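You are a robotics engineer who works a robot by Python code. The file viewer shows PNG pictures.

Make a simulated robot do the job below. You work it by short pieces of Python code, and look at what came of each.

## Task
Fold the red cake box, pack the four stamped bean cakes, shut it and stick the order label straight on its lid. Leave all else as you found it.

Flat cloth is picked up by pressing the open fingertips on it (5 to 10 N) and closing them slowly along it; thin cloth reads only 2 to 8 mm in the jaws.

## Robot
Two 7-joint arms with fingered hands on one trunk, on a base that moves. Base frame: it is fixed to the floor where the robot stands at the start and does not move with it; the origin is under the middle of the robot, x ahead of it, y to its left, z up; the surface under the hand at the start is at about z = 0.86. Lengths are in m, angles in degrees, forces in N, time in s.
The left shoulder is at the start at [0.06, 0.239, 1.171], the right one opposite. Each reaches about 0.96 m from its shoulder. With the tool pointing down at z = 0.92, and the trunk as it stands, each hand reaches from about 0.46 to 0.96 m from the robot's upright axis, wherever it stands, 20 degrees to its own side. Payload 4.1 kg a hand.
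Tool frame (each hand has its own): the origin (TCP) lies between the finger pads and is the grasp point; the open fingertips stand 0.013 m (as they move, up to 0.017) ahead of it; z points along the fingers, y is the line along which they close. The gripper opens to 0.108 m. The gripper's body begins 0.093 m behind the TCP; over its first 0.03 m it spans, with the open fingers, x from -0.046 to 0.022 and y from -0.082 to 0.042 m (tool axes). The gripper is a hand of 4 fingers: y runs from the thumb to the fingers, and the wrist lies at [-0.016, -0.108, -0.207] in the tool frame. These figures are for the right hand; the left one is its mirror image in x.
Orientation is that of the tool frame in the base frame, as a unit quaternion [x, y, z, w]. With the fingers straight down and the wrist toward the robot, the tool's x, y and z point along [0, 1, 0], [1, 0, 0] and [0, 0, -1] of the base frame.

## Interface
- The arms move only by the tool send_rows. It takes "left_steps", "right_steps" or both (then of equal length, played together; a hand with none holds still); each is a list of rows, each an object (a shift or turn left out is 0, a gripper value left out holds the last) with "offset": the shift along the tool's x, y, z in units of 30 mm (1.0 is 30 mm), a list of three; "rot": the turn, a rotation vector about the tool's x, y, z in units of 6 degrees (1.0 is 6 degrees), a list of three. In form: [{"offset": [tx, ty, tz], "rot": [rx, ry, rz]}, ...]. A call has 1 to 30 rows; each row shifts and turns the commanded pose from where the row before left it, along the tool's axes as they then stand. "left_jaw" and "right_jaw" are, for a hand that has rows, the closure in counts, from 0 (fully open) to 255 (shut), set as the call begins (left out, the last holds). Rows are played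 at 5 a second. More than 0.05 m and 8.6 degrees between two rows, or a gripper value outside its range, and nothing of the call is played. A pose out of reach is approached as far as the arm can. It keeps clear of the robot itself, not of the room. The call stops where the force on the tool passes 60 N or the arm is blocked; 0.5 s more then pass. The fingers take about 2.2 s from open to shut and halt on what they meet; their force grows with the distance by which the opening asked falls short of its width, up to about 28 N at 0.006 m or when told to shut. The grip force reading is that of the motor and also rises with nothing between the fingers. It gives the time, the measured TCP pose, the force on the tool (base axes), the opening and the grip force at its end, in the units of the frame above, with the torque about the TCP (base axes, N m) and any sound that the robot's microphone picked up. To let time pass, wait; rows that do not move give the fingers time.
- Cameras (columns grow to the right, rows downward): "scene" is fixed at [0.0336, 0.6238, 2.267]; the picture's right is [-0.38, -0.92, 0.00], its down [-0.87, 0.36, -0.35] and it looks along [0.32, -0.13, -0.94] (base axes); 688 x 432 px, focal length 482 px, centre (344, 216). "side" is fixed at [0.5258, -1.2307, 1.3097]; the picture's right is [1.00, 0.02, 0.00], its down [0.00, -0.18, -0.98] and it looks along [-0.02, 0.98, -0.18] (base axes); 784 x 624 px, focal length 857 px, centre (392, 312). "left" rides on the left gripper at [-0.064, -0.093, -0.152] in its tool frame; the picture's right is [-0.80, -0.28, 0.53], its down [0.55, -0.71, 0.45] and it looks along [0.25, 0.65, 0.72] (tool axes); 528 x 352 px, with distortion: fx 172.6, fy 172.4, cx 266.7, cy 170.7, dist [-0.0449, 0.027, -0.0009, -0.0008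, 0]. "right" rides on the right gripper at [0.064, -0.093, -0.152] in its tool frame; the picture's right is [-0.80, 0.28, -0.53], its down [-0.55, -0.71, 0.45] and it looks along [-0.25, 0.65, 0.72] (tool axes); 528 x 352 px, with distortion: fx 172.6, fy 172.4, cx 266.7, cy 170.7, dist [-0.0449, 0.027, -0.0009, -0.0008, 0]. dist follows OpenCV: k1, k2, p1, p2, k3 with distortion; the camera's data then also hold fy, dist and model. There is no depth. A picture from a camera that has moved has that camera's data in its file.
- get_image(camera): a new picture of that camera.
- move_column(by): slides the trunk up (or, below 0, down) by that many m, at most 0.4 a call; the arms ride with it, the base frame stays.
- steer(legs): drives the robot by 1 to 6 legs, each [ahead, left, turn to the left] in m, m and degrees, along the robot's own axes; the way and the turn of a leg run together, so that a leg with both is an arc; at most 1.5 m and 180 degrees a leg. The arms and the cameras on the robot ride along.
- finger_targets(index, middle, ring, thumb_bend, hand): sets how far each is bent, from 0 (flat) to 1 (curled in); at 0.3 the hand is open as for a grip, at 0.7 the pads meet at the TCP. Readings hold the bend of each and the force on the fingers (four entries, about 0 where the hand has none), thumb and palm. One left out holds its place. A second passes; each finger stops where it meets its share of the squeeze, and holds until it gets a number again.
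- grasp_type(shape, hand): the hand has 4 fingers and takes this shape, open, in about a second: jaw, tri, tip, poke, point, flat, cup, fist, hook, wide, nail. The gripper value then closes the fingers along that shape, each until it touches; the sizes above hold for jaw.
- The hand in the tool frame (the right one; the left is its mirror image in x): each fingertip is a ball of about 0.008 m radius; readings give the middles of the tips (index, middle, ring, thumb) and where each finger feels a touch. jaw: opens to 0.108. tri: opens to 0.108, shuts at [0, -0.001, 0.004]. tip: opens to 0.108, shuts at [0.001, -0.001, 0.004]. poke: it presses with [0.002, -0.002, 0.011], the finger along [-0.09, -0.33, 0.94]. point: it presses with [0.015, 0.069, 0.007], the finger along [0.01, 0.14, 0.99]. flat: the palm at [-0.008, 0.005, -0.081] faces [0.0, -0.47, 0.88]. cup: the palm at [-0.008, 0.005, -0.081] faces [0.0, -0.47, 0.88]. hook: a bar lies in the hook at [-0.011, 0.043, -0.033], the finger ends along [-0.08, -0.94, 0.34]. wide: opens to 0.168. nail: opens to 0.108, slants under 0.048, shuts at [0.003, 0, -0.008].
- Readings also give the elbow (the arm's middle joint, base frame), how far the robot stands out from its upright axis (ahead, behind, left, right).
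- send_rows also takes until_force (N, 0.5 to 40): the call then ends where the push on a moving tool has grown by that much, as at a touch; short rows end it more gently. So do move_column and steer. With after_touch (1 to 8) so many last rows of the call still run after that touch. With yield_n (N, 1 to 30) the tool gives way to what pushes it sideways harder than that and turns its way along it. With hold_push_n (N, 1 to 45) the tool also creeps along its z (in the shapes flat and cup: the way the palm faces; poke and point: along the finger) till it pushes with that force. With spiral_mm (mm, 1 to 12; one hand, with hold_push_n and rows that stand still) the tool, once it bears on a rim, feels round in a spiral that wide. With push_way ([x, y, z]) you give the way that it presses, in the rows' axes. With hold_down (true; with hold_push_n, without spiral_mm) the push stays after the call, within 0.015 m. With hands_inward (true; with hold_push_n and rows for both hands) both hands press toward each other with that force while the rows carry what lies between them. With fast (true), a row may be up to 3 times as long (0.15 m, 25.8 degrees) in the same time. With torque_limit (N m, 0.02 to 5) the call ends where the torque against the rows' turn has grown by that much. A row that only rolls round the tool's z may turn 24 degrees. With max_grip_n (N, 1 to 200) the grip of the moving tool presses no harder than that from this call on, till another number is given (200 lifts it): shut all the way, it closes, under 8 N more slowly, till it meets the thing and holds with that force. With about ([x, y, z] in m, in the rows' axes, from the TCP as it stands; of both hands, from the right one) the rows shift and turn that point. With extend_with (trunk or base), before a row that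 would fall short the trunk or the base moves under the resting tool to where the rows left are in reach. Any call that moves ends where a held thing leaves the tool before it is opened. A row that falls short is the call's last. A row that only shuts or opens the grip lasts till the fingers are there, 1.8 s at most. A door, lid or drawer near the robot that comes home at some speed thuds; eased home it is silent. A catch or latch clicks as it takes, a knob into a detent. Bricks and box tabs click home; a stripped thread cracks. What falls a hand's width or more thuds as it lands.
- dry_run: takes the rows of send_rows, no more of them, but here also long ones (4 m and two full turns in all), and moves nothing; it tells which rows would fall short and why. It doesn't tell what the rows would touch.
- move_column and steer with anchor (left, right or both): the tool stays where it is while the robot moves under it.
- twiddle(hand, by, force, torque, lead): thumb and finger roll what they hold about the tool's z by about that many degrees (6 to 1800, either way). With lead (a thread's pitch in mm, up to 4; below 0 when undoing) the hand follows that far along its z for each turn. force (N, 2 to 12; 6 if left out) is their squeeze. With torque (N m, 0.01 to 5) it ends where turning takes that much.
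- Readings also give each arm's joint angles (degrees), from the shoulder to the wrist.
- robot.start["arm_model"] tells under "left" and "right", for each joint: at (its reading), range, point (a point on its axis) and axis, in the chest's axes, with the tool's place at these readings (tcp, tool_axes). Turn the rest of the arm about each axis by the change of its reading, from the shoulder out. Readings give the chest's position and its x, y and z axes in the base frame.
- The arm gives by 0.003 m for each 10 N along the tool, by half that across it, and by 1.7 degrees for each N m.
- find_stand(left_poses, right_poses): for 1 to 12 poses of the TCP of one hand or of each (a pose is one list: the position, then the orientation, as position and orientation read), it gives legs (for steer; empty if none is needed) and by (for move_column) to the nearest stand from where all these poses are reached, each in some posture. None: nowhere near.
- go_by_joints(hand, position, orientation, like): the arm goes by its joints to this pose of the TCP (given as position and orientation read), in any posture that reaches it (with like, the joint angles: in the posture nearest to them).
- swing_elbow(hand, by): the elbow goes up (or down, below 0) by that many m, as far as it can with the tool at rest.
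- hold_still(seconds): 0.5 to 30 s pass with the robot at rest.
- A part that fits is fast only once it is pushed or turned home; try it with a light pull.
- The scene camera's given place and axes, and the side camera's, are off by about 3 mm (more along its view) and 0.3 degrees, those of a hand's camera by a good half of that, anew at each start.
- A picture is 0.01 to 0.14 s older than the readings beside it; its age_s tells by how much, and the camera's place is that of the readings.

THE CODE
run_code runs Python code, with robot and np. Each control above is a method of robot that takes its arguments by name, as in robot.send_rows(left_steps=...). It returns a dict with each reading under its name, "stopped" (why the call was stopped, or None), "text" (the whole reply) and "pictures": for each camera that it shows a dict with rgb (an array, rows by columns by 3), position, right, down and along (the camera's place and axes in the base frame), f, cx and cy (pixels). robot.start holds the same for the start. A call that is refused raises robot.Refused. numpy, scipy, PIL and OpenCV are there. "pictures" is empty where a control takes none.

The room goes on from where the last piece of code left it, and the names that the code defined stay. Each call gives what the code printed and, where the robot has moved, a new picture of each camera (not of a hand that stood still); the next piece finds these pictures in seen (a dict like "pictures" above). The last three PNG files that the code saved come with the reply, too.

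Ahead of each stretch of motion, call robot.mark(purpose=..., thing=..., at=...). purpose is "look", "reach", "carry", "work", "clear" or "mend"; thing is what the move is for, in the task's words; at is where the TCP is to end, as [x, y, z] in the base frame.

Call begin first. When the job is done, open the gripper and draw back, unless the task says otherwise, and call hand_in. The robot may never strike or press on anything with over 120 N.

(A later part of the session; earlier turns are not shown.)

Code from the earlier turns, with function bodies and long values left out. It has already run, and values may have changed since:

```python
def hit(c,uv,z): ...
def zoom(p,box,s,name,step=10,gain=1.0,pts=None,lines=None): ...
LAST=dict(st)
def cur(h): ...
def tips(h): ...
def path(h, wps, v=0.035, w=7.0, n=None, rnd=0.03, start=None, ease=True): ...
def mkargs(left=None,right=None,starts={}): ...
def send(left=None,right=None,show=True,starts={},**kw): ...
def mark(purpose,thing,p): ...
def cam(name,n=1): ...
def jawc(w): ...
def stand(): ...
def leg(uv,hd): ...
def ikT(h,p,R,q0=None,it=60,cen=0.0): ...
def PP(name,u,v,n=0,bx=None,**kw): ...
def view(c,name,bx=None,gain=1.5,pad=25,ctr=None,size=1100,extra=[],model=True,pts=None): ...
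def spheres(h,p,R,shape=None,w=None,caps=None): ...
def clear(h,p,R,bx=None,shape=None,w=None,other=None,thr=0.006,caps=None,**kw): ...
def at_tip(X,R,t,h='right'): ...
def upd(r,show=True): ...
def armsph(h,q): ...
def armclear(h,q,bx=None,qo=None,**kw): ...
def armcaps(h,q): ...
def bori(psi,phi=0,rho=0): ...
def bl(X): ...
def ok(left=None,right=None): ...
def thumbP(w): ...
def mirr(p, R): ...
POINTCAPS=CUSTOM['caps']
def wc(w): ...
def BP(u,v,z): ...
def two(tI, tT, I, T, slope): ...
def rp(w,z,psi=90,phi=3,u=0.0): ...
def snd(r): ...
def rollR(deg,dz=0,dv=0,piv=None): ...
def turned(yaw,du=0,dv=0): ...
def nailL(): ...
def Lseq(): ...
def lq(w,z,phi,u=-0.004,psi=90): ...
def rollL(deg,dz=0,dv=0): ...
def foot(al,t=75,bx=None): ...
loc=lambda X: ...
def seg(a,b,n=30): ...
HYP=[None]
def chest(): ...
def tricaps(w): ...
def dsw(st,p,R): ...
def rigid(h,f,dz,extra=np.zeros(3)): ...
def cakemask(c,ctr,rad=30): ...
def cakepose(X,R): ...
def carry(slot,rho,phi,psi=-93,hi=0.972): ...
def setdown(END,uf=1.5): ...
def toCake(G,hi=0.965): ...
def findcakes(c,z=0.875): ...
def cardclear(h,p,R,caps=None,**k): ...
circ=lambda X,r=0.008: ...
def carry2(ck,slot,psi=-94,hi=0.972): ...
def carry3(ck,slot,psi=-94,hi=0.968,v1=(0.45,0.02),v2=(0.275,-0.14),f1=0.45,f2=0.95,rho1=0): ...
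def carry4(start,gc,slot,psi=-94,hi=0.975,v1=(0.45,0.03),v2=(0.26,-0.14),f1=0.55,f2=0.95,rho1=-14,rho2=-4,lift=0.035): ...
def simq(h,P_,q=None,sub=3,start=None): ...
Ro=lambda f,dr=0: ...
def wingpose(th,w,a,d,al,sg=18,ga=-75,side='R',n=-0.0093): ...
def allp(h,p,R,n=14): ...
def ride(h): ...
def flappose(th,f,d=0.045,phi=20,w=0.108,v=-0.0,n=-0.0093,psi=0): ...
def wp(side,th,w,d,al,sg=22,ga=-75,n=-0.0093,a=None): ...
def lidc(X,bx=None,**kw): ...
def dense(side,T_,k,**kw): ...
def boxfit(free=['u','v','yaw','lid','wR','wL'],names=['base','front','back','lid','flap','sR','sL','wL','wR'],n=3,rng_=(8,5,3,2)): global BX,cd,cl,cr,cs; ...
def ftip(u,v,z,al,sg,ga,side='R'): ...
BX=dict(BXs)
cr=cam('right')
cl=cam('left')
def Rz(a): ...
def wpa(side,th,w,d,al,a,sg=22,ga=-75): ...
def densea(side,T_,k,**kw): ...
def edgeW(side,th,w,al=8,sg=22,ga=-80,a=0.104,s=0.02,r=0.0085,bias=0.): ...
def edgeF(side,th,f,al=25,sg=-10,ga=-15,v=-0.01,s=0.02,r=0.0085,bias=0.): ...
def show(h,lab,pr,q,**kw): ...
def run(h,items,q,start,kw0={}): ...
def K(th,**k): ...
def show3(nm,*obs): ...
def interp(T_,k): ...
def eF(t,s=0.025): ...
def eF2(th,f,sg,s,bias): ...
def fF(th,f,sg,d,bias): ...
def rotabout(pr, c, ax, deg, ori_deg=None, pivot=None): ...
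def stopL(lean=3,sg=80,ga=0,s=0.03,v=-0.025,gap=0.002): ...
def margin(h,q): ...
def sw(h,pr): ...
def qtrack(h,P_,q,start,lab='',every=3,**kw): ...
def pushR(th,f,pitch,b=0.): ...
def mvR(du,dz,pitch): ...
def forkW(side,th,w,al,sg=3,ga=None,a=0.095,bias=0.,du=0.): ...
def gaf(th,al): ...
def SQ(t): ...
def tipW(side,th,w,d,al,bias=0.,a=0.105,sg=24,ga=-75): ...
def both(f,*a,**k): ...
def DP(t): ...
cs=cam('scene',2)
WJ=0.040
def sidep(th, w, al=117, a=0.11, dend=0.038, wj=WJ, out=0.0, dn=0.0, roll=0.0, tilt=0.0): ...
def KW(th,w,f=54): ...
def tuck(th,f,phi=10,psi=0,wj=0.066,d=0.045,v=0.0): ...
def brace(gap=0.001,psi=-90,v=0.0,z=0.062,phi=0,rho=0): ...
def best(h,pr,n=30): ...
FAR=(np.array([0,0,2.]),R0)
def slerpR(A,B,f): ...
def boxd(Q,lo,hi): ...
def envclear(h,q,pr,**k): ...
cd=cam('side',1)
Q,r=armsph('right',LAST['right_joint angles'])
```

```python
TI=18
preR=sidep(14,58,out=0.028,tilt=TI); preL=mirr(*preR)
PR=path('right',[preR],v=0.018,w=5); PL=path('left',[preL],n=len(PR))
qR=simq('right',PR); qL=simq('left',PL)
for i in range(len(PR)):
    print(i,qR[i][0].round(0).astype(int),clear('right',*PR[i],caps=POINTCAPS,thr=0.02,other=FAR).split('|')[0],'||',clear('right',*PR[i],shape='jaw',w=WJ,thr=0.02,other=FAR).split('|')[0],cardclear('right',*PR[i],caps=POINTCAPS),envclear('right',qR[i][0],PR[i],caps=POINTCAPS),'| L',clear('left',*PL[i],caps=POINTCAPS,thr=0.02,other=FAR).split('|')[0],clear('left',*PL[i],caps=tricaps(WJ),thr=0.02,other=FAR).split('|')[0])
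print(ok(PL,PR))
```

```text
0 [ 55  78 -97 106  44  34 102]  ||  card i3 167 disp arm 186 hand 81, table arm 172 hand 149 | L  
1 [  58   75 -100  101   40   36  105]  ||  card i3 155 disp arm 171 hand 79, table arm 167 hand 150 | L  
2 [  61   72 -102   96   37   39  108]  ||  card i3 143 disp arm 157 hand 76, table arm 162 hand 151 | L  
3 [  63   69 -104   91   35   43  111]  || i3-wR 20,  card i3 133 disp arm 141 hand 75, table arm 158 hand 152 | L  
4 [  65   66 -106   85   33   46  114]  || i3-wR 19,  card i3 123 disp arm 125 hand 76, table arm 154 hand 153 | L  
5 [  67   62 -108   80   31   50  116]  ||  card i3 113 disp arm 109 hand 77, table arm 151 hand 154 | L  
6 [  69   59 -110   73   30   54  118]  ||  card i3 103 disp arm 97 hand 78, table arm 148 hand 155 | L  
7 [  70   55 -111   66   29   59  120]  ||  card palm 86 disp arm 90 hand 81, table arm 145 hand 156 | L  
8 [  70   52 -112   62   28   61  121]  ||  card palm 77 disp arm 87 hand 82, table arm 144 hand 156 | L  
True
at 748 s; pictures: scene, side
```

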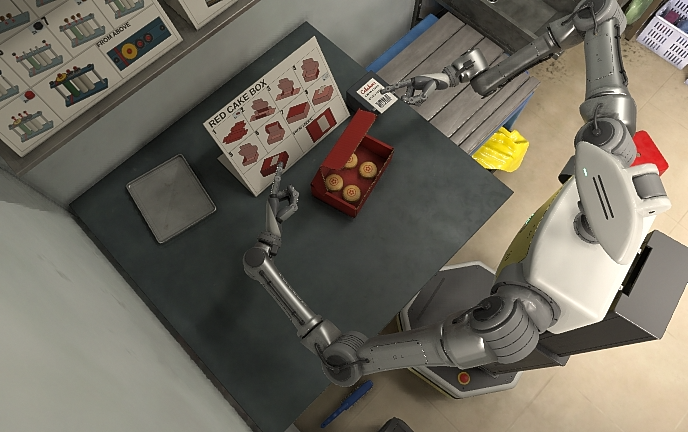

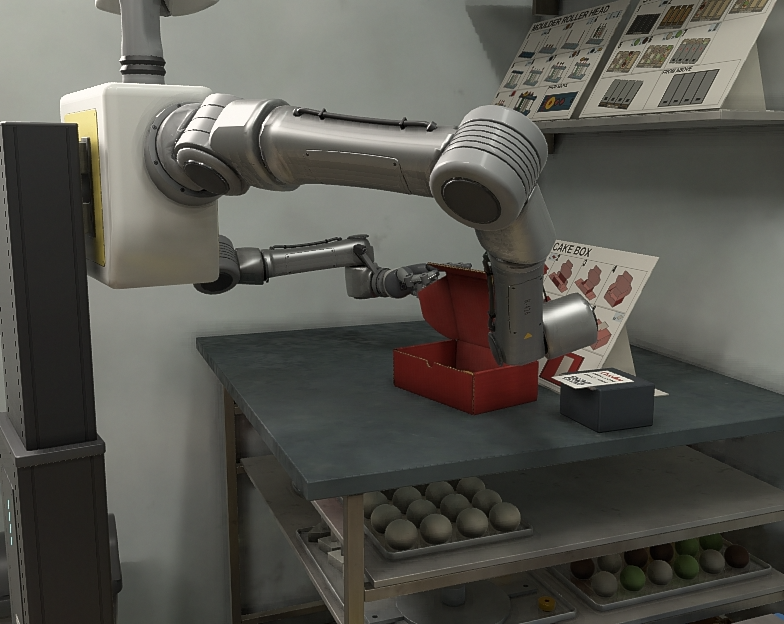

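```python
mark('reach','the lid wings of the box',preR[0])
r=send(PL+[PL[-1]],PR+[PR[-1]],left_jaw=jawc(WJ),right_jaw=jawc(WJ))
print(LAST['left_fingertips'],LAST['right_fingertips'],LAST['left_shape'],LAST['right_shape'])
boxfit(free=['u','v','yaw','lid','wR','wL','flap'],rng_=(4,3,2))
view(cl,'/tmp/a.png',size=800); view(cr,'/tmp/b.png',size=800); view(cs,'/tmp/c.png',size=800)
```

```text
t 750.9 stopped: None
  > left joints allow a turn about the tool's z of: [80.0, -150.0]
  > right joints allow a turn about the tool's z of: [50.0, -30.0]
l p [ 0.2321 -0.1992  1.0392] ang [-21.9  12.  -67.3] F [ 0.7 -0.5  0. ] w 0.0388 ff [0.0, 0.1, 0.0, 0.0, 0.1, 0.0] q [ 37  48 -34  91 118 -43  11] elb [-0.18  0.09  1.13]
r p [ 0.3116 -0.5016  1.037 ] ang [51.  11.1 67.3] F [-0.1 -0.1  0.4] w 0.0393 ff [0.0, 0.1, 0.1, 0.0, 0.0, 0.0] q [  70   53 -111   63   27   60  121] elb [ 0.08 -0.83  1.27]
[[-0.0087, 0.0272, 0.0049], [0.0103, 0.0278, 0.0048], [0.0268, -0.0082, -0.0592], [0.0024, -0.0279, 0.0028]] [[0.0096, 0.0285, 0.0041], [-0.0103, 0.0282, 0.0036], [-0.0279, 0.0282, -0.0001], [-0.0022, -0.0283, 0.0026]] tri jaw
{'u': 0.2266, 'v': -0.3633, 'yaw': 15.1, 'lid': 16.6, 'wR': 63.5, 'wL': 56.4, 'flap': 57.2} n 850 med 0.46
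theta 14.1
/tmp/a.png box (194, 138, 403, 352) scale 3.5
/tmp/b.png box (126, 138, 338, 352) scale 3.5
/tmp/c.png box (285, 83, 418, 243) scale 5.0
at 751 s; pictures: scene, right, left, side, a.png, b.png, c.png
```

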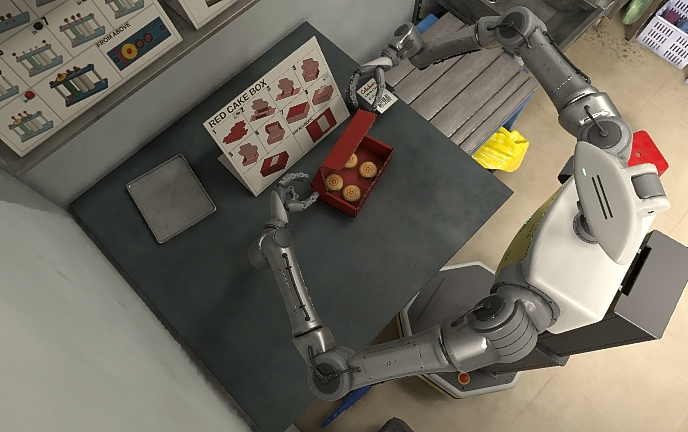

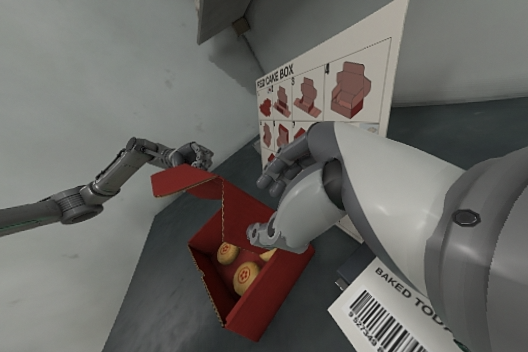

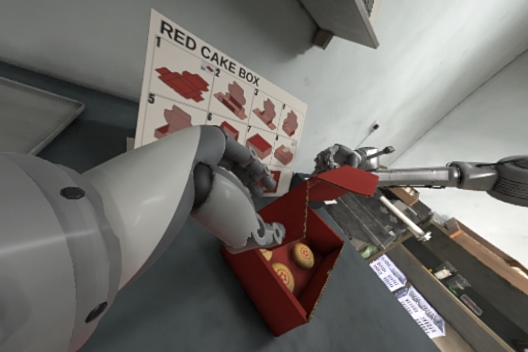

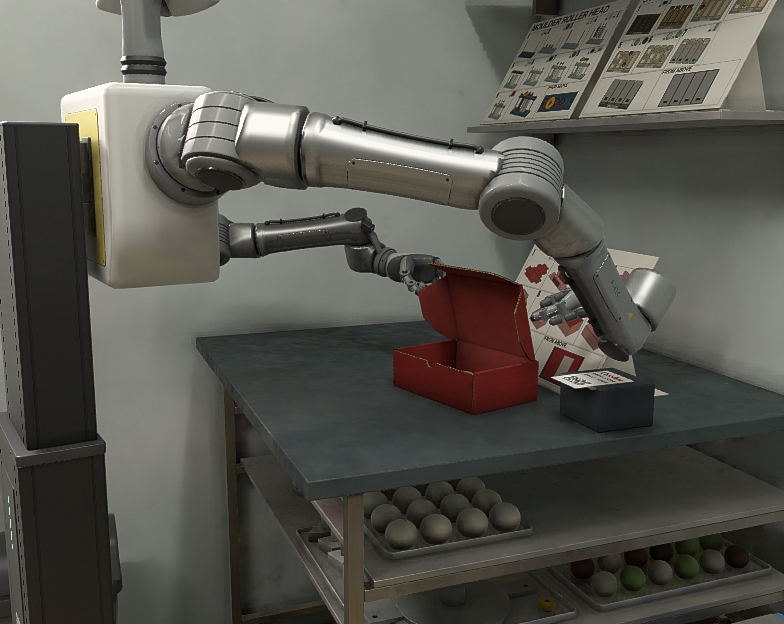

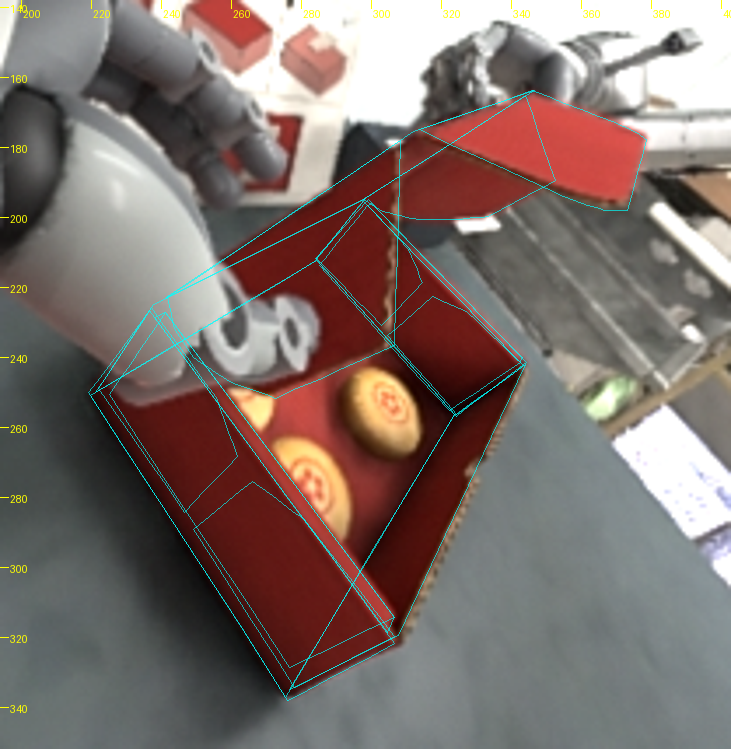

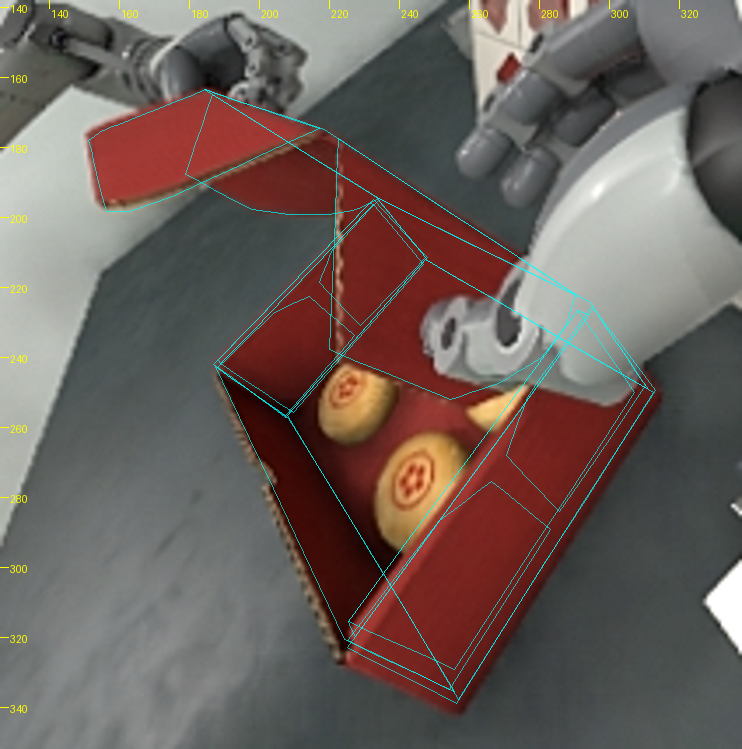

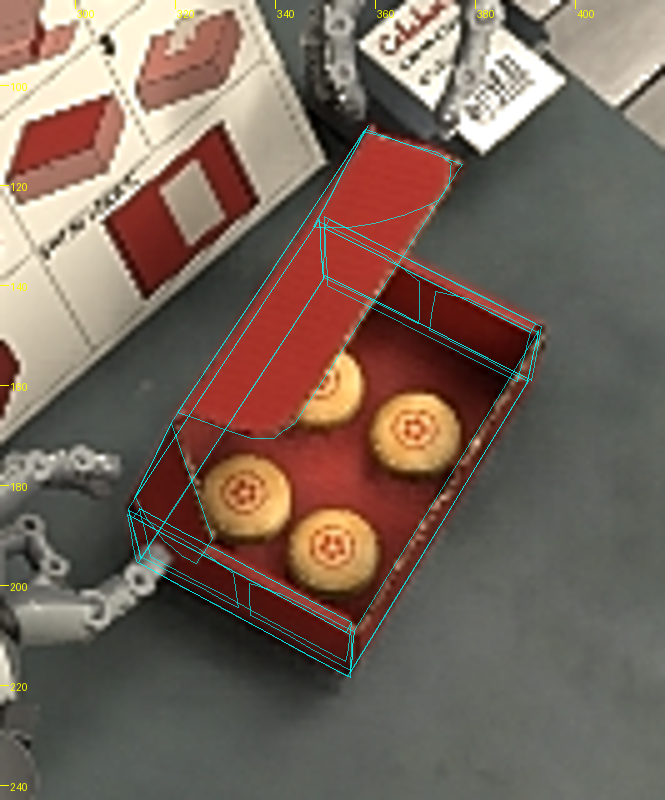

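```python
for px in [(414,430),(334,546),(245,492),(322,385)]: print('cake',bl(hit(cs,(285+px[0]/5,83+px[1]/5),0.893)).round(3))
BX['wR']=61.5
TH0=13.8; WE=101
def pairW(s,th=TH0,out=0.0):
    return mirr(*sidep(th,56.5+s*(WE-56.5),out=out,tilt=TI)), sidep(th,61.5+s*(WE-61.5),out=out,tilt=TI)
S=[pairW(0,out=0.021),pairW(0,out=0.011),pairW(0,out=0.003)]+[pairW(s) for s in (0.12,0.33,0.54,0.74,0.9,1.0)]
PL=[s[0] for s in S]; PR=[s[1] for s in S]
print([ (PR[0][0]-cur('right')[0]).round(4),(PL[0][0]-cur('left')[0]).round(4)])
if ok(PL,PR):
    mark('work','the lid wings of the box',PR[-1][0]); r=send(PL,PR); CMD={'left':PL[-1],'right':PR[-1]}
    for h in ('left','right'): print(h,(cur(h)[0]-CMD[h][0]).round(4),lidc(tips(h)[0],**K(TH0)).round(4),lidc(tips(h)[3],**K(TH0)).round(4),LAST[h+'_fingertips'][3])
    BX.update(wL=99,wR=99); BX0=dict(BX)
    boxfit(free=['u','v','yaw','lid','wR','wL'],n=1,rng_=(5,3,2))
    view(cl,'/tmp/a.png',size=800); view(cr,'/tmp/b.png',size=800); view(cd,'/tmp/c.png',size=800)
```

```text
cake [-0.036 -0.036  0.031]
cake [-0.032  0.059  0.031]
cake [0.035 0.055 0.031]
cake [ 0.031 -0.034  0.031]
[array([-0.0027,  0.008 ,  0.0024]), array([ 0.0014, -0.0064,  0.0007])]
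t 753.2 stopped: None
  > left joints allow a turn about the tool's z of: [80.0, -160.0]
  > right joints allow a turn about the tool's z of: [50.0, -50.0]
l p [ 0.2388 -0.2558  1.0373] ang [-21.   11.4 -67.8] F [-0.9  1.9 -0.6] w 0.0372 ff [0.0, 0.1, 0.0, 0.0, 1.7, 0.0] q [ 39  46 -40  95 113 -35  17] elb [-0.16  0.08  1.13]
r p [ 0.2909 -0.4495  1.0397] ang [51.9 12.1 67.2] F [ 0.4 -2.7 -0.1] w 0.0406 ff [0.0, 0.1, 0.0, 0.0, 2.0, 0.1] q [  70   52 -108   71   28   52  118] elb [ 0.08 -0.82  1.27]
left [-0.0012  0.0013 -0.0009] [ 0.111   0.0822 -0.0073] [0.1093 0.1097 0.0421] [0.0016, -0.0285, 0.0043]
right [-0.0006 -0.001   0.0015] [ 0.1144 -0.0812 -0.0093] [ 0.1113 -0.1106  0.0406] [-0.0022, -0.0283, 0.0026]
{'u': 0.2268, 'v': -0.3676, 'yaw': 14.7, 'lid': 17.2, 'wR': 105.8, 'wL': 93.7} n 774 med 0.57
theta 14.7
/tmp/a.png box (165, 139, 401, 352) scale 3.5
/tmp/b.png box (132, 139, 374, 352) scale 3.5
/tmp/c.png box (369, 239, 563, 439) scale 4.0
at 753 s; pictures: scene, right, left, side, a.png, b.png, c.png
```

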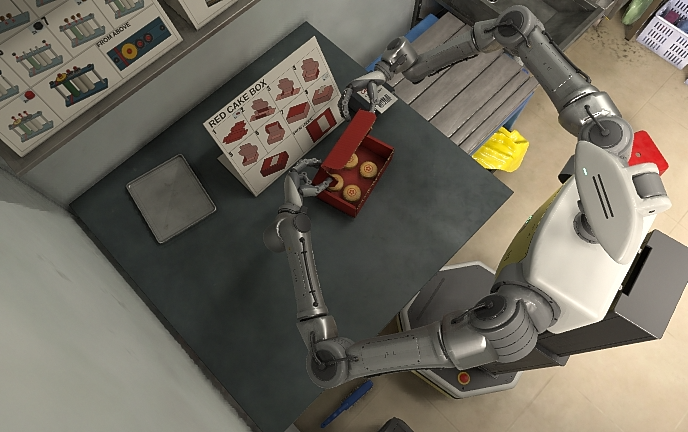

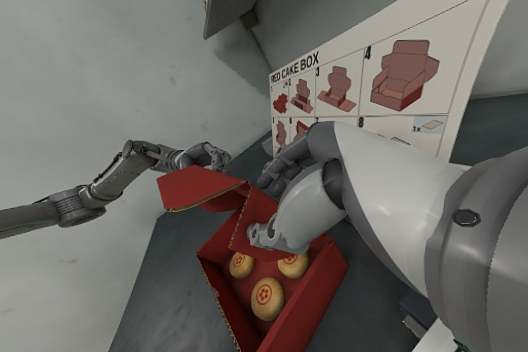

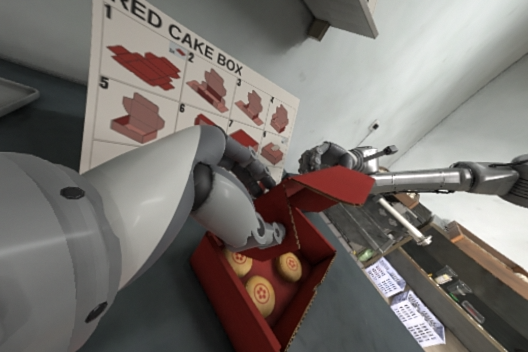

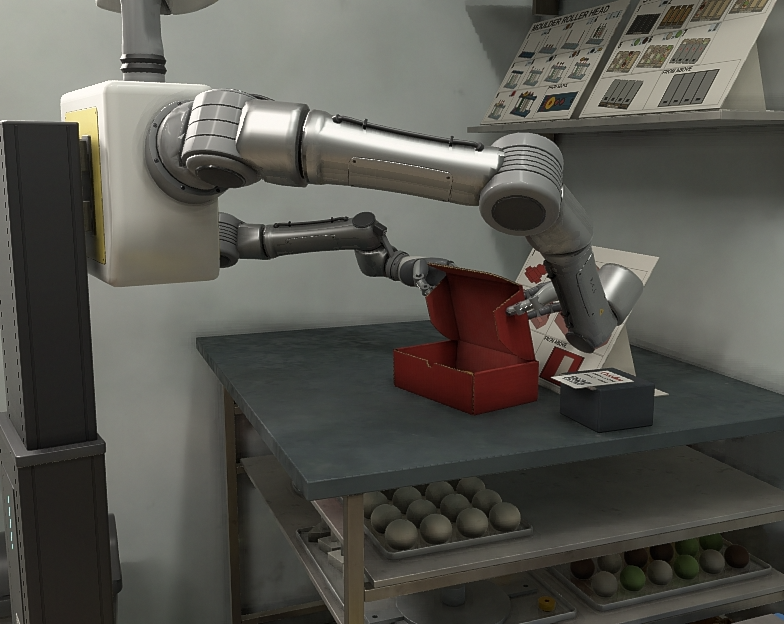

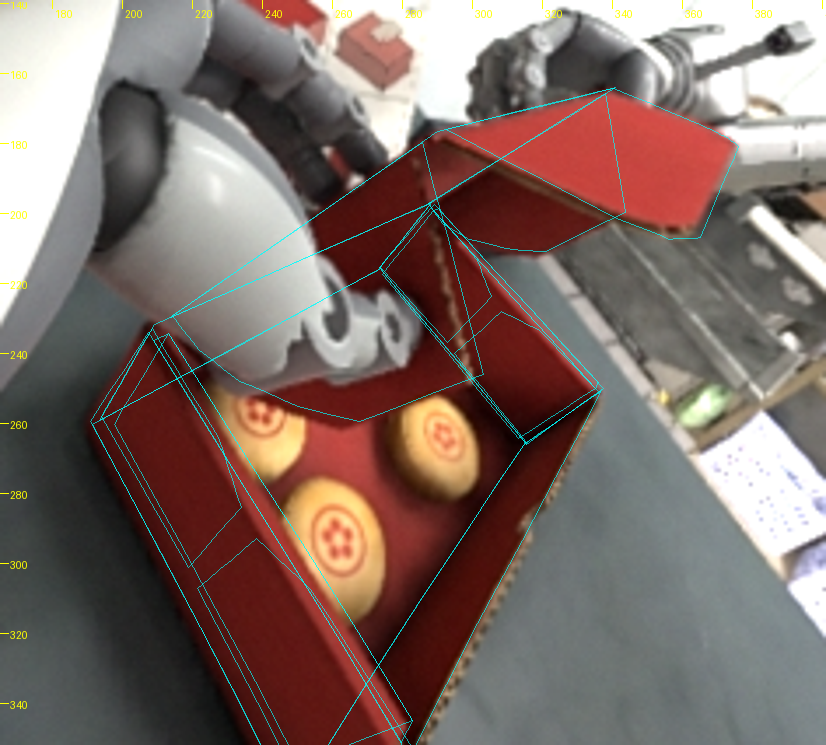

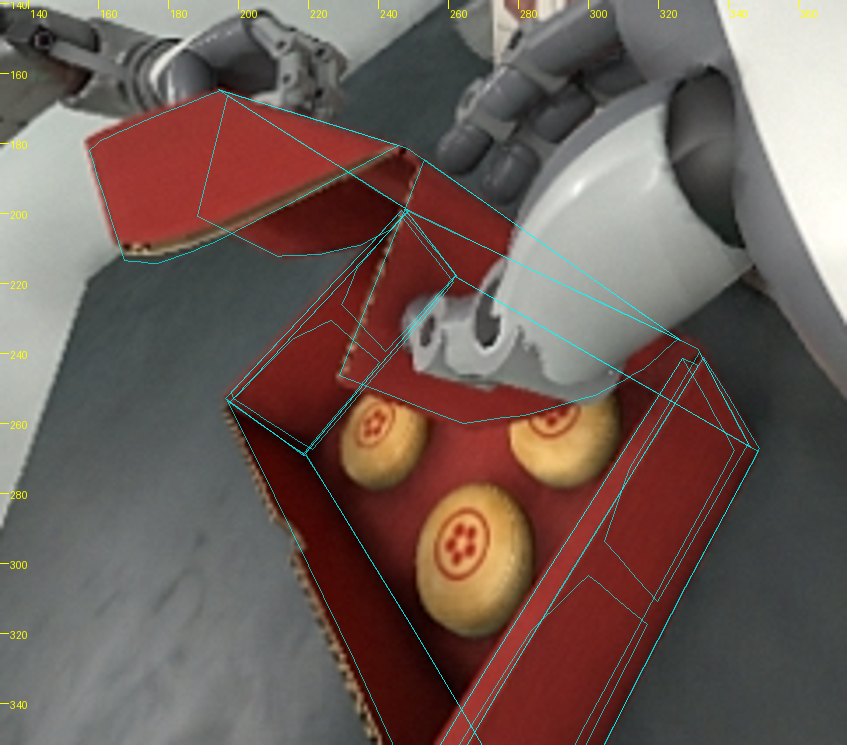

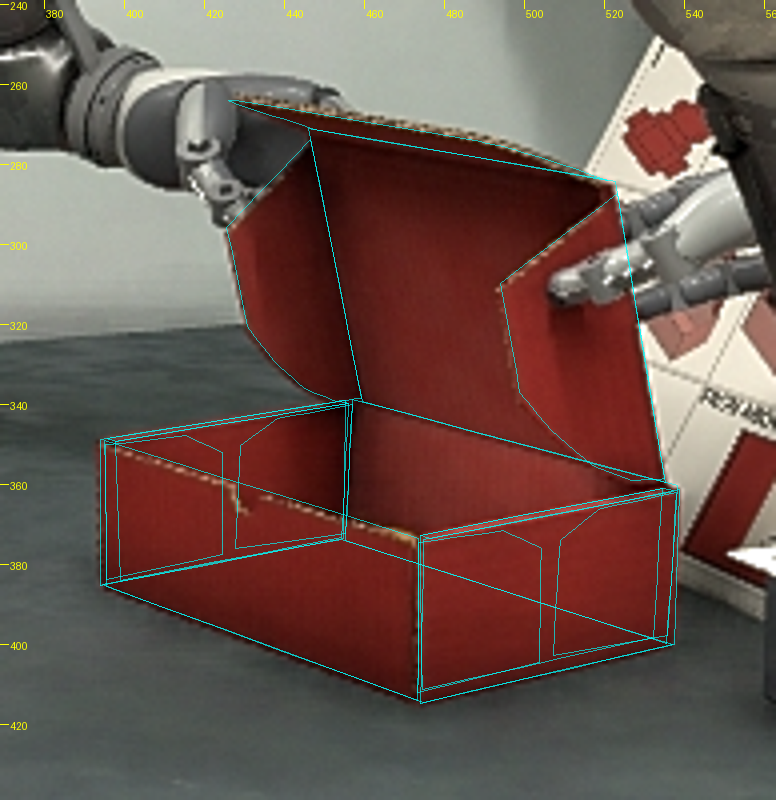

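```python
Rb=Rz(BX['yaw']); ey=Rb@np.array([0,1.,0]); Hc=PP('lid',0.151,0,0); th0=BX['back']+BX['lid']-90
def swing(h,th,lat=0.0,base=None,t0=None):
    p,R=rotabout(base or CMD[h],Hc,-ey,th-(th0 if t0 is None else t0)); return (p+ey*lat,R)
ths=[16.5,20,24,28.5,33,37.5,42,46.5,51,55,57.5,58.5]
PL=[swing('left',t,np.interp(t,[15,24,44,58],[0,-0.0015,-0.0015,0.005])) for t in ths]
PR=[swing('right',t,np.interp(t,[15,24,44,58],[0,-0.0015,-0.0015,-0.011])) for t in ths]
qR=simq('right',PR); qL=simq('left',PL)
for i in (3,7,11):
    kw=dict(K(ths[i]),wL=92,wR=95)
    print(ths[i],qR[i][0].round(0),clear('right',*PR[i],shape='jaw',w=WJ,thr=0.012,other=FAR,**kw).split('|')[0],envclear('right',qR[i][0],PR[i],shape='jaw',w=WJ),'| L',qL[i][0].round(0),clear('left',*PL[i],caps=tricaps(WJ),thr=0.012,other=FAR,**kw).split('|')[0])
d=robot.dry_run(**mkargs(PL,PR,starts=CMD)); print(d['text'][:200])
if 'every row is in reach' in d['text']:
    mark('work','the lid of the box',PR[-1][0]); r=send(PL,PR,starts=CMD); snd(r); CMD={'left':PL[-1],'right':PR[-1]}
    BX.update(K(58),wL=90,wR=90)
    for h in ('left','right'): print(h,(cur(h)[0]-CMD[h][0]).round(4),lidc(tips(h)[0]).round(4),lidc(tips(h)[3]).round(4))
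    boxfit(free=['u','v','yaw','lid','flap'],n=1,rng_=(5,3,2))
    view(cl,'/tmp/a.png',size=800); view(cr,'/tmp/b.png',size=800); view(cd,'/tmp/c.png',size=800)
```

```text
28.5 [  64.   55. -100.   78.   28.   46.  102.] i3-lid 3, m3-lid 3, r3-lid 5, r3-wR 12, t2-wR 10, t3-wR -7,  disp arm 61 hand 83, table arm 123 hand 143 | L [ 33.  45. -37. 100. 109. -30.   5.] i2-lid 12, i3-lid 2, m3-lid 2, t3-wL -3, 
46.5 [ 54.  57. -90.  83.  27.  44.  79.] i3-lid 3, m3-lid 3, r3-lid 5, r3-wR 10, t2-wR 11, t3-wR -5,  disp arm 62 hand 62, table arm 93 hand 118 | L [ 24.  41. -31. 104. 109. -29. -17.] i2-lid 12, i3-lid 2, m3-lid 2, m3-wL 11, t3-wL -2, 
58.5 [ 48.  57. -85.  83.  25.  47.  66.] i3-lid 3, m3-lid 3, r3-lid 5, m3-wR 10, r3-wR 6, t3-wR 3,  disp arm 55 hand 47, table arm 67 hand 95 | L [ 18.  36. -25. 103. 111. -33. -36.] i2-lid 12, i3-lid 2, m3-lid 2, i3-wL 12, m3-wL 7, t3-wL 3, 
every row is in reach
left fingertips at the last pose, as now bent (base frame): [[0.57, 0.421, 1.004], [0.579, 0.435, 0.994], [0.528, 0.49, 0.995], [0.534, 0.429, 0.962]]
right fingertips at the las
t 756.3 stopped: None
  > left joints allow a turn about the tool's z of: [160.0, -10.0]
  > right joints allow a turn about the tool's z of: [230.0, -300.0]
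l p [ 0.1806 -0.2664  0.9858] ang [-53.8  52.1 -30.6] F [ 0.3 -0.1  2.7] w 0.0403 ff [1.7, 0.7, 0.1, 0.1, 0.1, 0.0] q [ 18  37 -25 105 110 -32 -35] elb [-0.26  0.04  1.03]
r p [ 0.2358 -0.4749  0.9858] ang [83.8 52.1 30.6] F [-1.  -1.1  0.7] w 0.0399 ff [0.0, 0.1, 0.0, 0.0, 0.2, 0.0] q [ 48  57 -86  84  26  47  66] elb [ 0.01 -0.89  1.19]
[] None None
left [-0.0002  0.001   0.003 ] [ 0.1146  0.0904 -0.0136] [0.1109 0.1199 0.0367]
right [-0.0003 -0.0005  0.0022] [ 0.1137 -0.0874 -0.0137] [ 0.1111 -0.1167  0.0363]
{'u': 0.2256, 'v': -0.3657, 'yaw': 14.8, 'lid': 57.6, 'flap': 53.7} n 725 med 0.66
theta 55.1
/tmp/a.png box (184, 136, 400, 352) scale 3.5
/tmp/b.png box (131, 137, 347, 352) scale 3.5
/tmp/c.png box (364, 279, 562, 439) scale 4.0
at 756 s; pictures: scene, right, left, side, a.png, b.png, c.png
```

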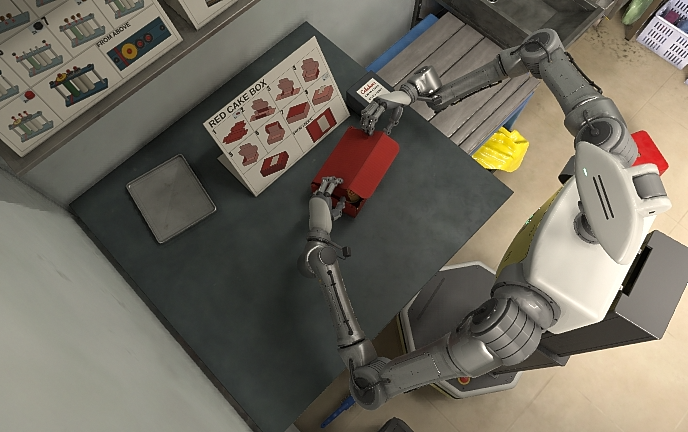

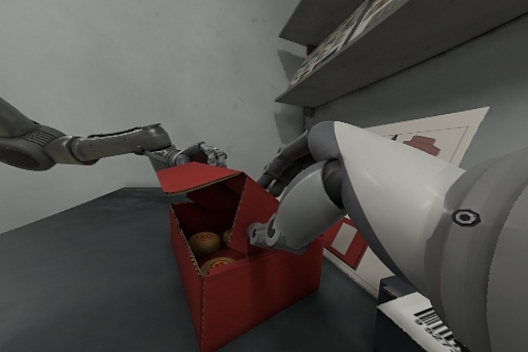

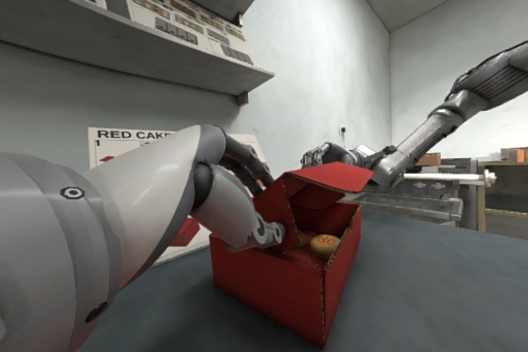

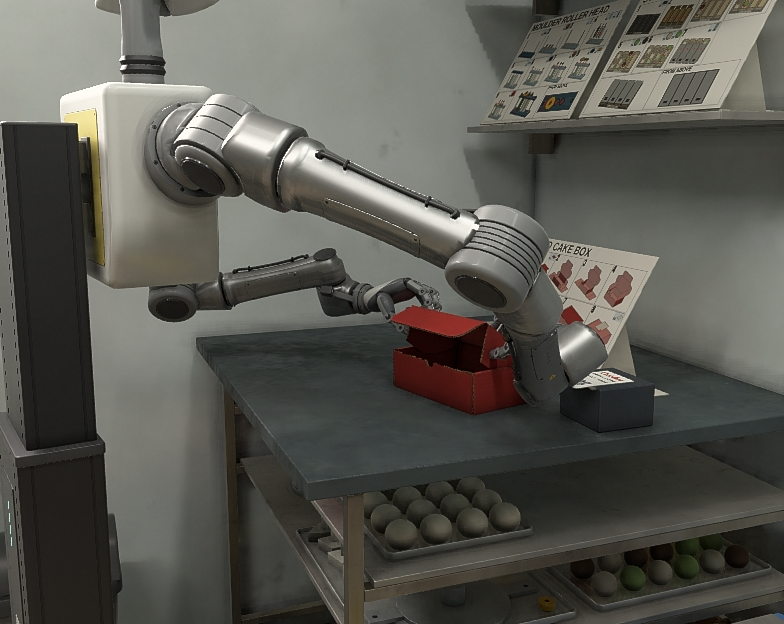

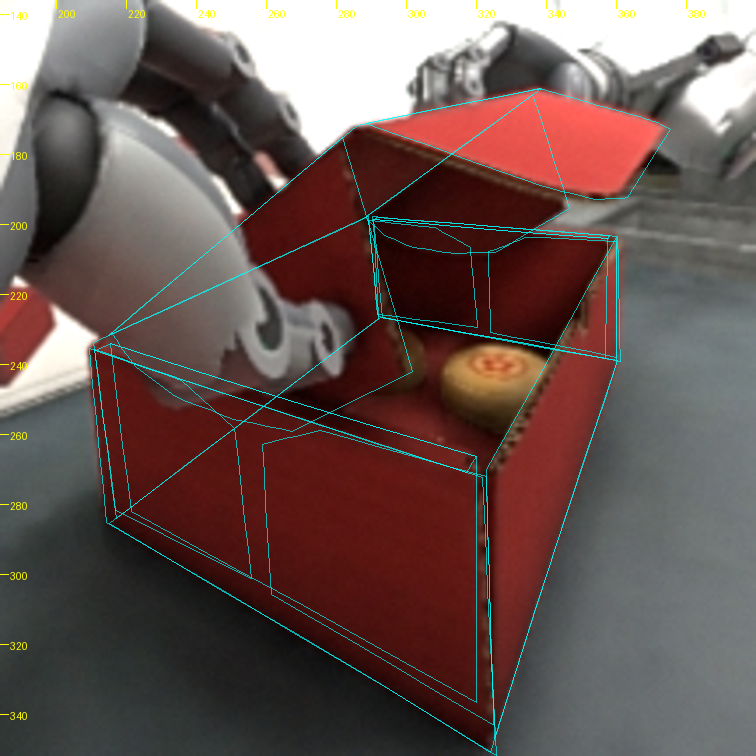

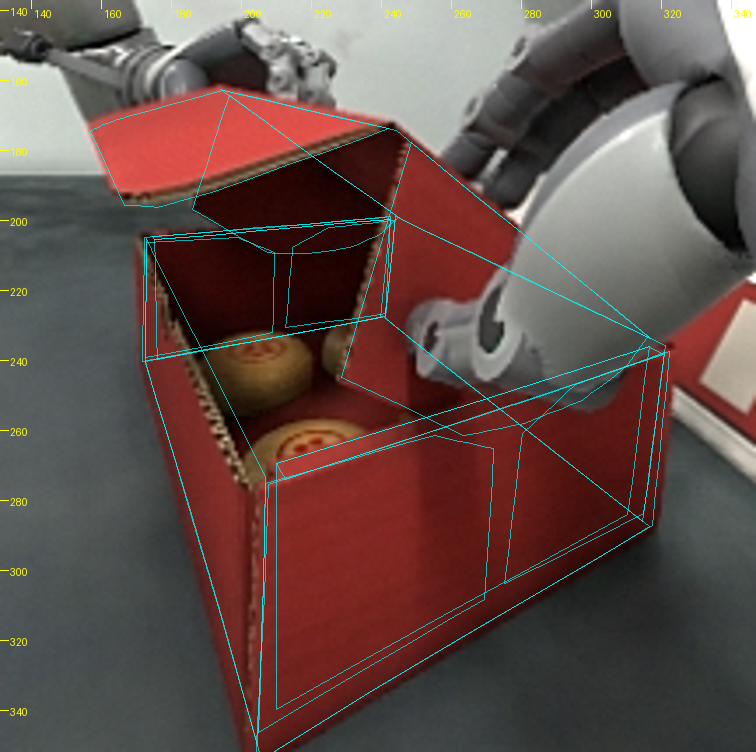

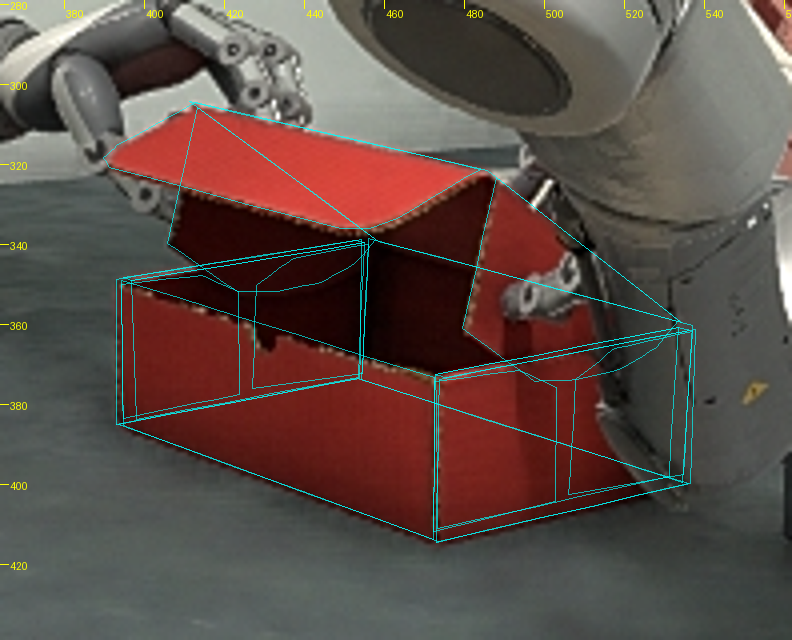

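```python
from scipy.optimize import brentq
BX.update(wL=88,wR=88)
WT=0.058
def tuck(th,f,c=0.0,wj=WT,dend=0.045,v=0.0,psi=0,off=0.0):
    kw=KW(th,88,f); d=dend+0.008*np.radians(104-f); X=PP('flap',0.30+d,v,-0.0093-off,**kw)
    def g(phi):
        p,R=at_tip(X,bori(psi,phi),thumbP(wj)); return -lidc(p+R@np.array([0.009,wj/2+0.008,0.004]),**kw)[2]-0.0092-c
    phi=brentq(g,-30,60); return at_tip(X,bori(psi,phi),thumbP(wj)),phi
for th,f,c in [(55,54,0.012),(55,63,0.005),(55,72,0),(55,85,0),(55,95,0),(55,104,0),(62,104,0),(68,104,0)]:
    pr,phi=tuck(th,f,c); print(th,f,'phi %.1f'%phi,'tcp',bl(pr[0]).round(3),'finger a %.3f'%lidc(pr[0]+pr[1]@np.array([0.009,WT/2+0.008,0.004]),**K(th))[0],'sw %.3f'%sw('right',pr),clear('right',*pr,shape='jaw',w=WT,thr=0.01,**KW(th,88,f)))
t0,_=tuck(55,54,0.012); pR,RR=cur('right')
up=np.array([0,0,1.]); Rb=Rz(BX['yaw']); ey=Rb@np.array([0,1.,0]); ex=Rb@np.array([1.,0,0])
W_=[(pR-ey*0.022+up*0.022,slerpR(RR,t0[1],0.08)),(pR-ey*0.015+up*0.085-ex*0.01,slerpR(RR,t0[1],0.5)),(t0[0]+up*0.035-ey*0.02,slerpR(RR,t0[1],0.95)),(t0[0]+up*0.012,t0[1])]
PR=path('right',W_,v=0.028,w=7,rnd=0.03); qR=simq('right',PR)
for i,x in enumerate(PR): print(i,qR[i][0].round(0).astype(int),'e%.3f'%qR[i][1],clear('right',*x,shape='jaw',w=WT,thr=0.015),envclear('right',qR[i][0],x,shape='jaw',w=WT),armclear('right',qR[i][0]))
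print(ok(None,PR))
```

```text
55 54 phi 18.4 tcp [-0.06   0.003  0.165] finger a 0.142 sw 0.382 t3-flap 0, | other i3-i3 67
55 63 phi 15.2 tcp [-0.057  0.003  0.156] finger a 0.132 sw 0.394 i3-lid 5, m3-lid 5, r3-lid 8, t3-flap 0, | other i3-i3 63
55 72 phi 13.1 tcp [-0.052  0.003  0.148] finger a 0.123 sw 0.404 i2-lid 10, i3-lid 0, m3-lid 0, r3-lid 3, t3-flap 0, | other i3-i3 62
55 85 phi 16.0 tcp [-0.046  0.003  0.141] finger a 0.115 sw 0.405 i2-lid 9, i3-lid -0, m3-lid -0, r3-lid 3, t3-flap 0, | other i2-i3 61
55 95 phi 16.3 tcp [-0.039  0.003  0.137] finger a 0.107 sw 0.412 i2-lid 9, i3-lid 0, m3-lid 0, r3-lid 3, t3-flap 0, | other i2-i3 60
55 104 phi 15.1 tcp [-0.032  0.003  0.133] finger a 0.098 sw 0.421 i2-lid 9, i3-lid 0, m3-lid 0, r3-lid 3, t3-flap 1, | other i2-i3 60
62 104 phi 22.1 tcp [-0.039  0.003  0.119] finger a 0.098 sw 0.408 i2-lid 9, i3-lid -0, m3-lid -0, r3-lid 3, t3-flap 1, | other i2-i3 59
68 104 phi 28.1 tcp [-0.043  0.003  0.106] finger a 0.098 sw 0.403 t3-front 4, i2-lid 9, i3-lid -0, m3-lid -0, r3-lid 3, t3-flap 1, | other i2-i3 59
0 [ 48  60 -84  87  27  44  66] e0.000 i3-lid 14, t3-wR 14, | other i3-i3 169 disp arm 75 hand 62, table arm 84 hand 100 arm: table 83 box 168(sR) other 356 wall 950
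1 [ 47  64 -82  94  28  35  65] e0.000 | other i3-i3 182 disp arm 108 hand 81, table arm 116 hand 118 arm: table 114 box 181(flap) other 356 wall 950
2 [ 44  67 -76 103  31  22  62] e0.000 | other i3-i3 183 disp arm 141 hand 95, table arm 147 hand 133 arm: table 146 box 177(flap) other 356 wall 950
3 [ 40  69 -67 110  32   9  60] e0.000 | other i3-i3 185 disp arm 174 hand 108, table arm 177 hand 148 arm: table 177 box 175(flap) other 357 wall 951
4 [ 35  68 -58 117  30  -5  60] e0.000 | other i3-i3 187 disp arm 206 hand 122, table arm 203 hand 163 arm: table 203 box 178(flap) other 357 wall 951
5 [ 32  66 -52 122  26 -18  64] e0.000 | other i3-i3 188 disp arm 236 hand 135, table arm 224 hand 176 arm: table 224 box 179(flap) other 354 wall 952
6 [ 31  63 -50 126  20 -32  67] e0.000 | other i3-i3 178 disp arm 262 hand 147, table arm 238 hand 182 arm: table 237 box 175(flap) other 341 wall 937
7 [ 32  58 -51 130  14 -47  71] e0.000 | other i3-i3 160 disp arm 284 hand 156, table arm 245 hand 182 arm: table 217 box 169(flap) other 321 wall 902
8 [ 35  52 -54 133  10 -61  73] e0.000 | other i3-i3 141 disp arm 305 hand 166, table arm 247 hand 182 arm: table 200 box 169(flap) other 302 wall 864
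9 [ 39  46 -58 134   6 -75  75] e0.000 | other i3-i3 123 disp arm 319 hand 178, table arm 231 hand 181 arm: table 186 box 174(flap) other 286 wall 824
10 [ 42  40 -62 133   3 -89  77] e0.000 | other i3-i3 105 disp arm 285 hand 192, table arm 200 hand 180 arm: table 176 box 182(flap) other 271 wall 783
11 [ 44  34 -66 130   0 -95  78] e0.000 | other i3-i3 84 disp arm 261 hand 197, table arm 177 hand 167 arm: table 165 box 176(flap) other 255 wall 751
12 [ 44  32 -67 128  -1 -97  79] e0.000 t3-flap 11, | other i3-i3 72 disp arm 254 hand 198, table arm 168 hand 157 arm: table 159 box 169(flap) other 240 wall 737
True
at 756 s; pictures: scene, side
```

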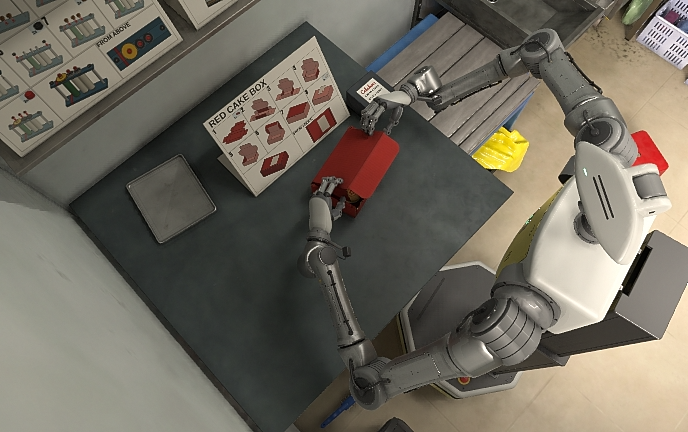

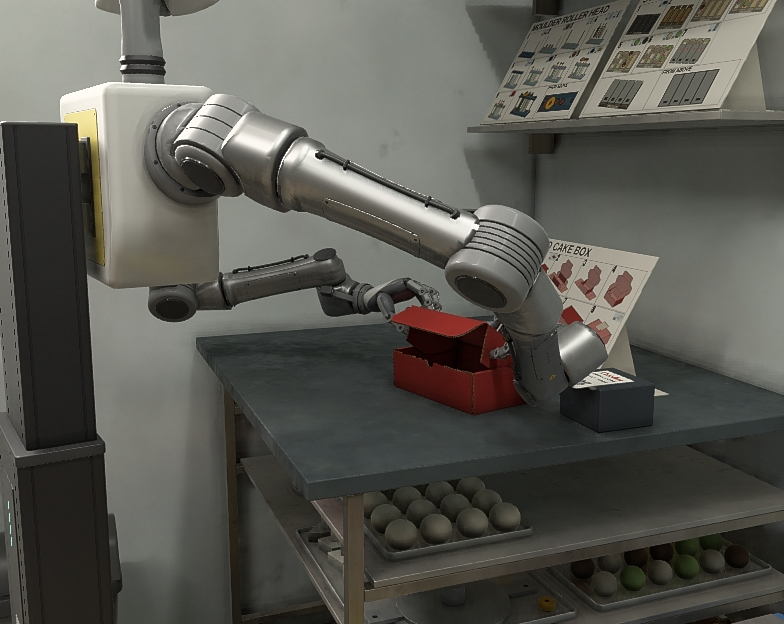

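```python
def tuck2(th,f,phi,wj=WT,dend=0.045,v=0.0,psi=0,off=0.0):
    d=dend+0.008*np.radians(104-f); return at_tip(PP('flap',0.30+d,v,-0.0093-off,**KW(th,88,f)),bori(psi,phi),thumbP(wj))
T72=tuck2(55,72,15.5); T104=tuck2(55,104,15.5); T68=tuck2(68,104,27)
q=qR[-1][0]; prev=PR[-1]
for s in (T72,T104,T68):
    o=simq('right',path('right',[s],start=prev,ease=False),q=q,start=prev); q=o[-1][0]; prev=s; print(q.round(0),o[-1][1])
qT=q
def brace(gap=0.001,psi=-80,v=0.0,z=0.060,phi=0,rho=0):
    R=bori(psi,phi,rho); x=0.0765+z*np.cos(np.radians(BX['back']))+0.0093+gap
    return at_tip(BP(x,v,z),R,(0.009,0.008,0.004),'left')
pL,RL=cur('left')
for psi,phi,rho in [(-80,0,0),(-80,10,0),(-80,20,0),(-80,15,-8),(-80,15,8),(-70,15,0),(-70,15,8),(-70,15,-8)]:
    b=brace(psi=psi,phi=phi,rho=rho)
    o=simq('left',path('left',[b],ease=False)); 
    print(psi,phi,rho,o[-1][0].round(0),'e%.3f sw%.3f'%(o[-1][1],sw('left',b)),'z',(Rb.T@b[1][:,2]).round(2),clear('left',*b,caps=tricaps(0),thr=0.012,other=T104),cardclear('left',*b,caps=tricaps(0)))
```

```text
[ 43.  32. -67. 125.   0. -94.  79.] 4.259368348698664e-07
[ 43.  32. -68. 120.   0. -90.  79.] 3.1424182528926164e-07
[ 38.  32. -74. 117. -20. -83.  85.] 9.504516330409898e-09
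-80 0 0 [ 62.  23. -59.  70.  80. -55. -28.] e0.000 sw0.674 z [ 0.  0. -1.] i2-back 0, i3-back 1, t2-back 9, t3-back 6, i2-lid 0, i3-lid 1, t2-lid 9, t3-lid 8, | other cam-i1 51 card r1 69
-80 10 0 [ 56.  25. -54.  73.  84. -50. -35.] e0.000 sw0.664 z [ 0.03 -0.17 -0.98] i2-back -0, i3-back 1, t2-back 7, t3-back 6, i2-lid -0, i3-lid 1, t2-lid 7, t3-lid 8, | other palm-m1 60 card r1 73
-80 20 0 [ 51.  25. -47.  73.  90. -47. -45.] e0.000 sw0.659 z [ 0.06 -0.34 -0.94] i2-back -0, i3-back 1, t2-back 6, t3-back 6, i2-lid -0, i3-lid 1, t2-lid 6, t3-lid 9, | other palm-m2 60 card r1 77
-80 15 -8 [ 56.  23. -48.  64.  94. -54. -43.] e0.000 sw0.683 z [-0.09 -0.28 -0.96] i2-back 2, i3-back 1, t2-back 8, t3-back 6, i2-lid 2, i3-lid 3, t2-lid 9, t3-lid 10, | other palm-m1 73 card r1 68
-80 15 8 [ 52.  27. -53.  80.  77. -43. -35.] e0.000 sw0.639 z [ 0.18 -0.23 -0.96] i2-back -2, i3-back -1, t2-back 5, t3-back 6, i2-lid -2, i3-lid -1, t2-lid 5, t3-lid 7, | other palm-m2 47 card m3 78
-70 15 0 [ 51.  28. -54.  81.  72. -41. -19.] e0.000 sw0.634 z [ 0.09 -0.24 -0.97] i2-back 1, i3-back 1, t2-back 1, t3-back 3, i2-lid 1, i3-lid 2, t2-lid 1, t3-lid 3, | other palm-m2 57 card r1 77
-70 15 8 [ 48.  27. -54.  85.  58. -40. -15.] e0.000 sw0.614 z [ 0.21 -0.2  -0.96] i2-back -1, i3-back 0, t2-back -1, t3-back 1, cam-lid -0, i2-lid -1, i3-lid 0, t2-lid -1, t3-lid 1, cam-flap 0, cam-wL 0, | other palm-i2 44 card m3 80
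-70 15 -8 [ 53.  27. -52.  75.  84. -44. -24.] e0.000 sw0.655 z [-0.04 -0.29 -0.96] i2-back 3, i3-back 1, t2-back 2, t3-back 3, i2-lid 3, i3-lid 4, t2-lid 2, t3-lid 5, | other palm-m1 71 card r1 70
at 756 s; pictures: none, as the robot has not moved
```

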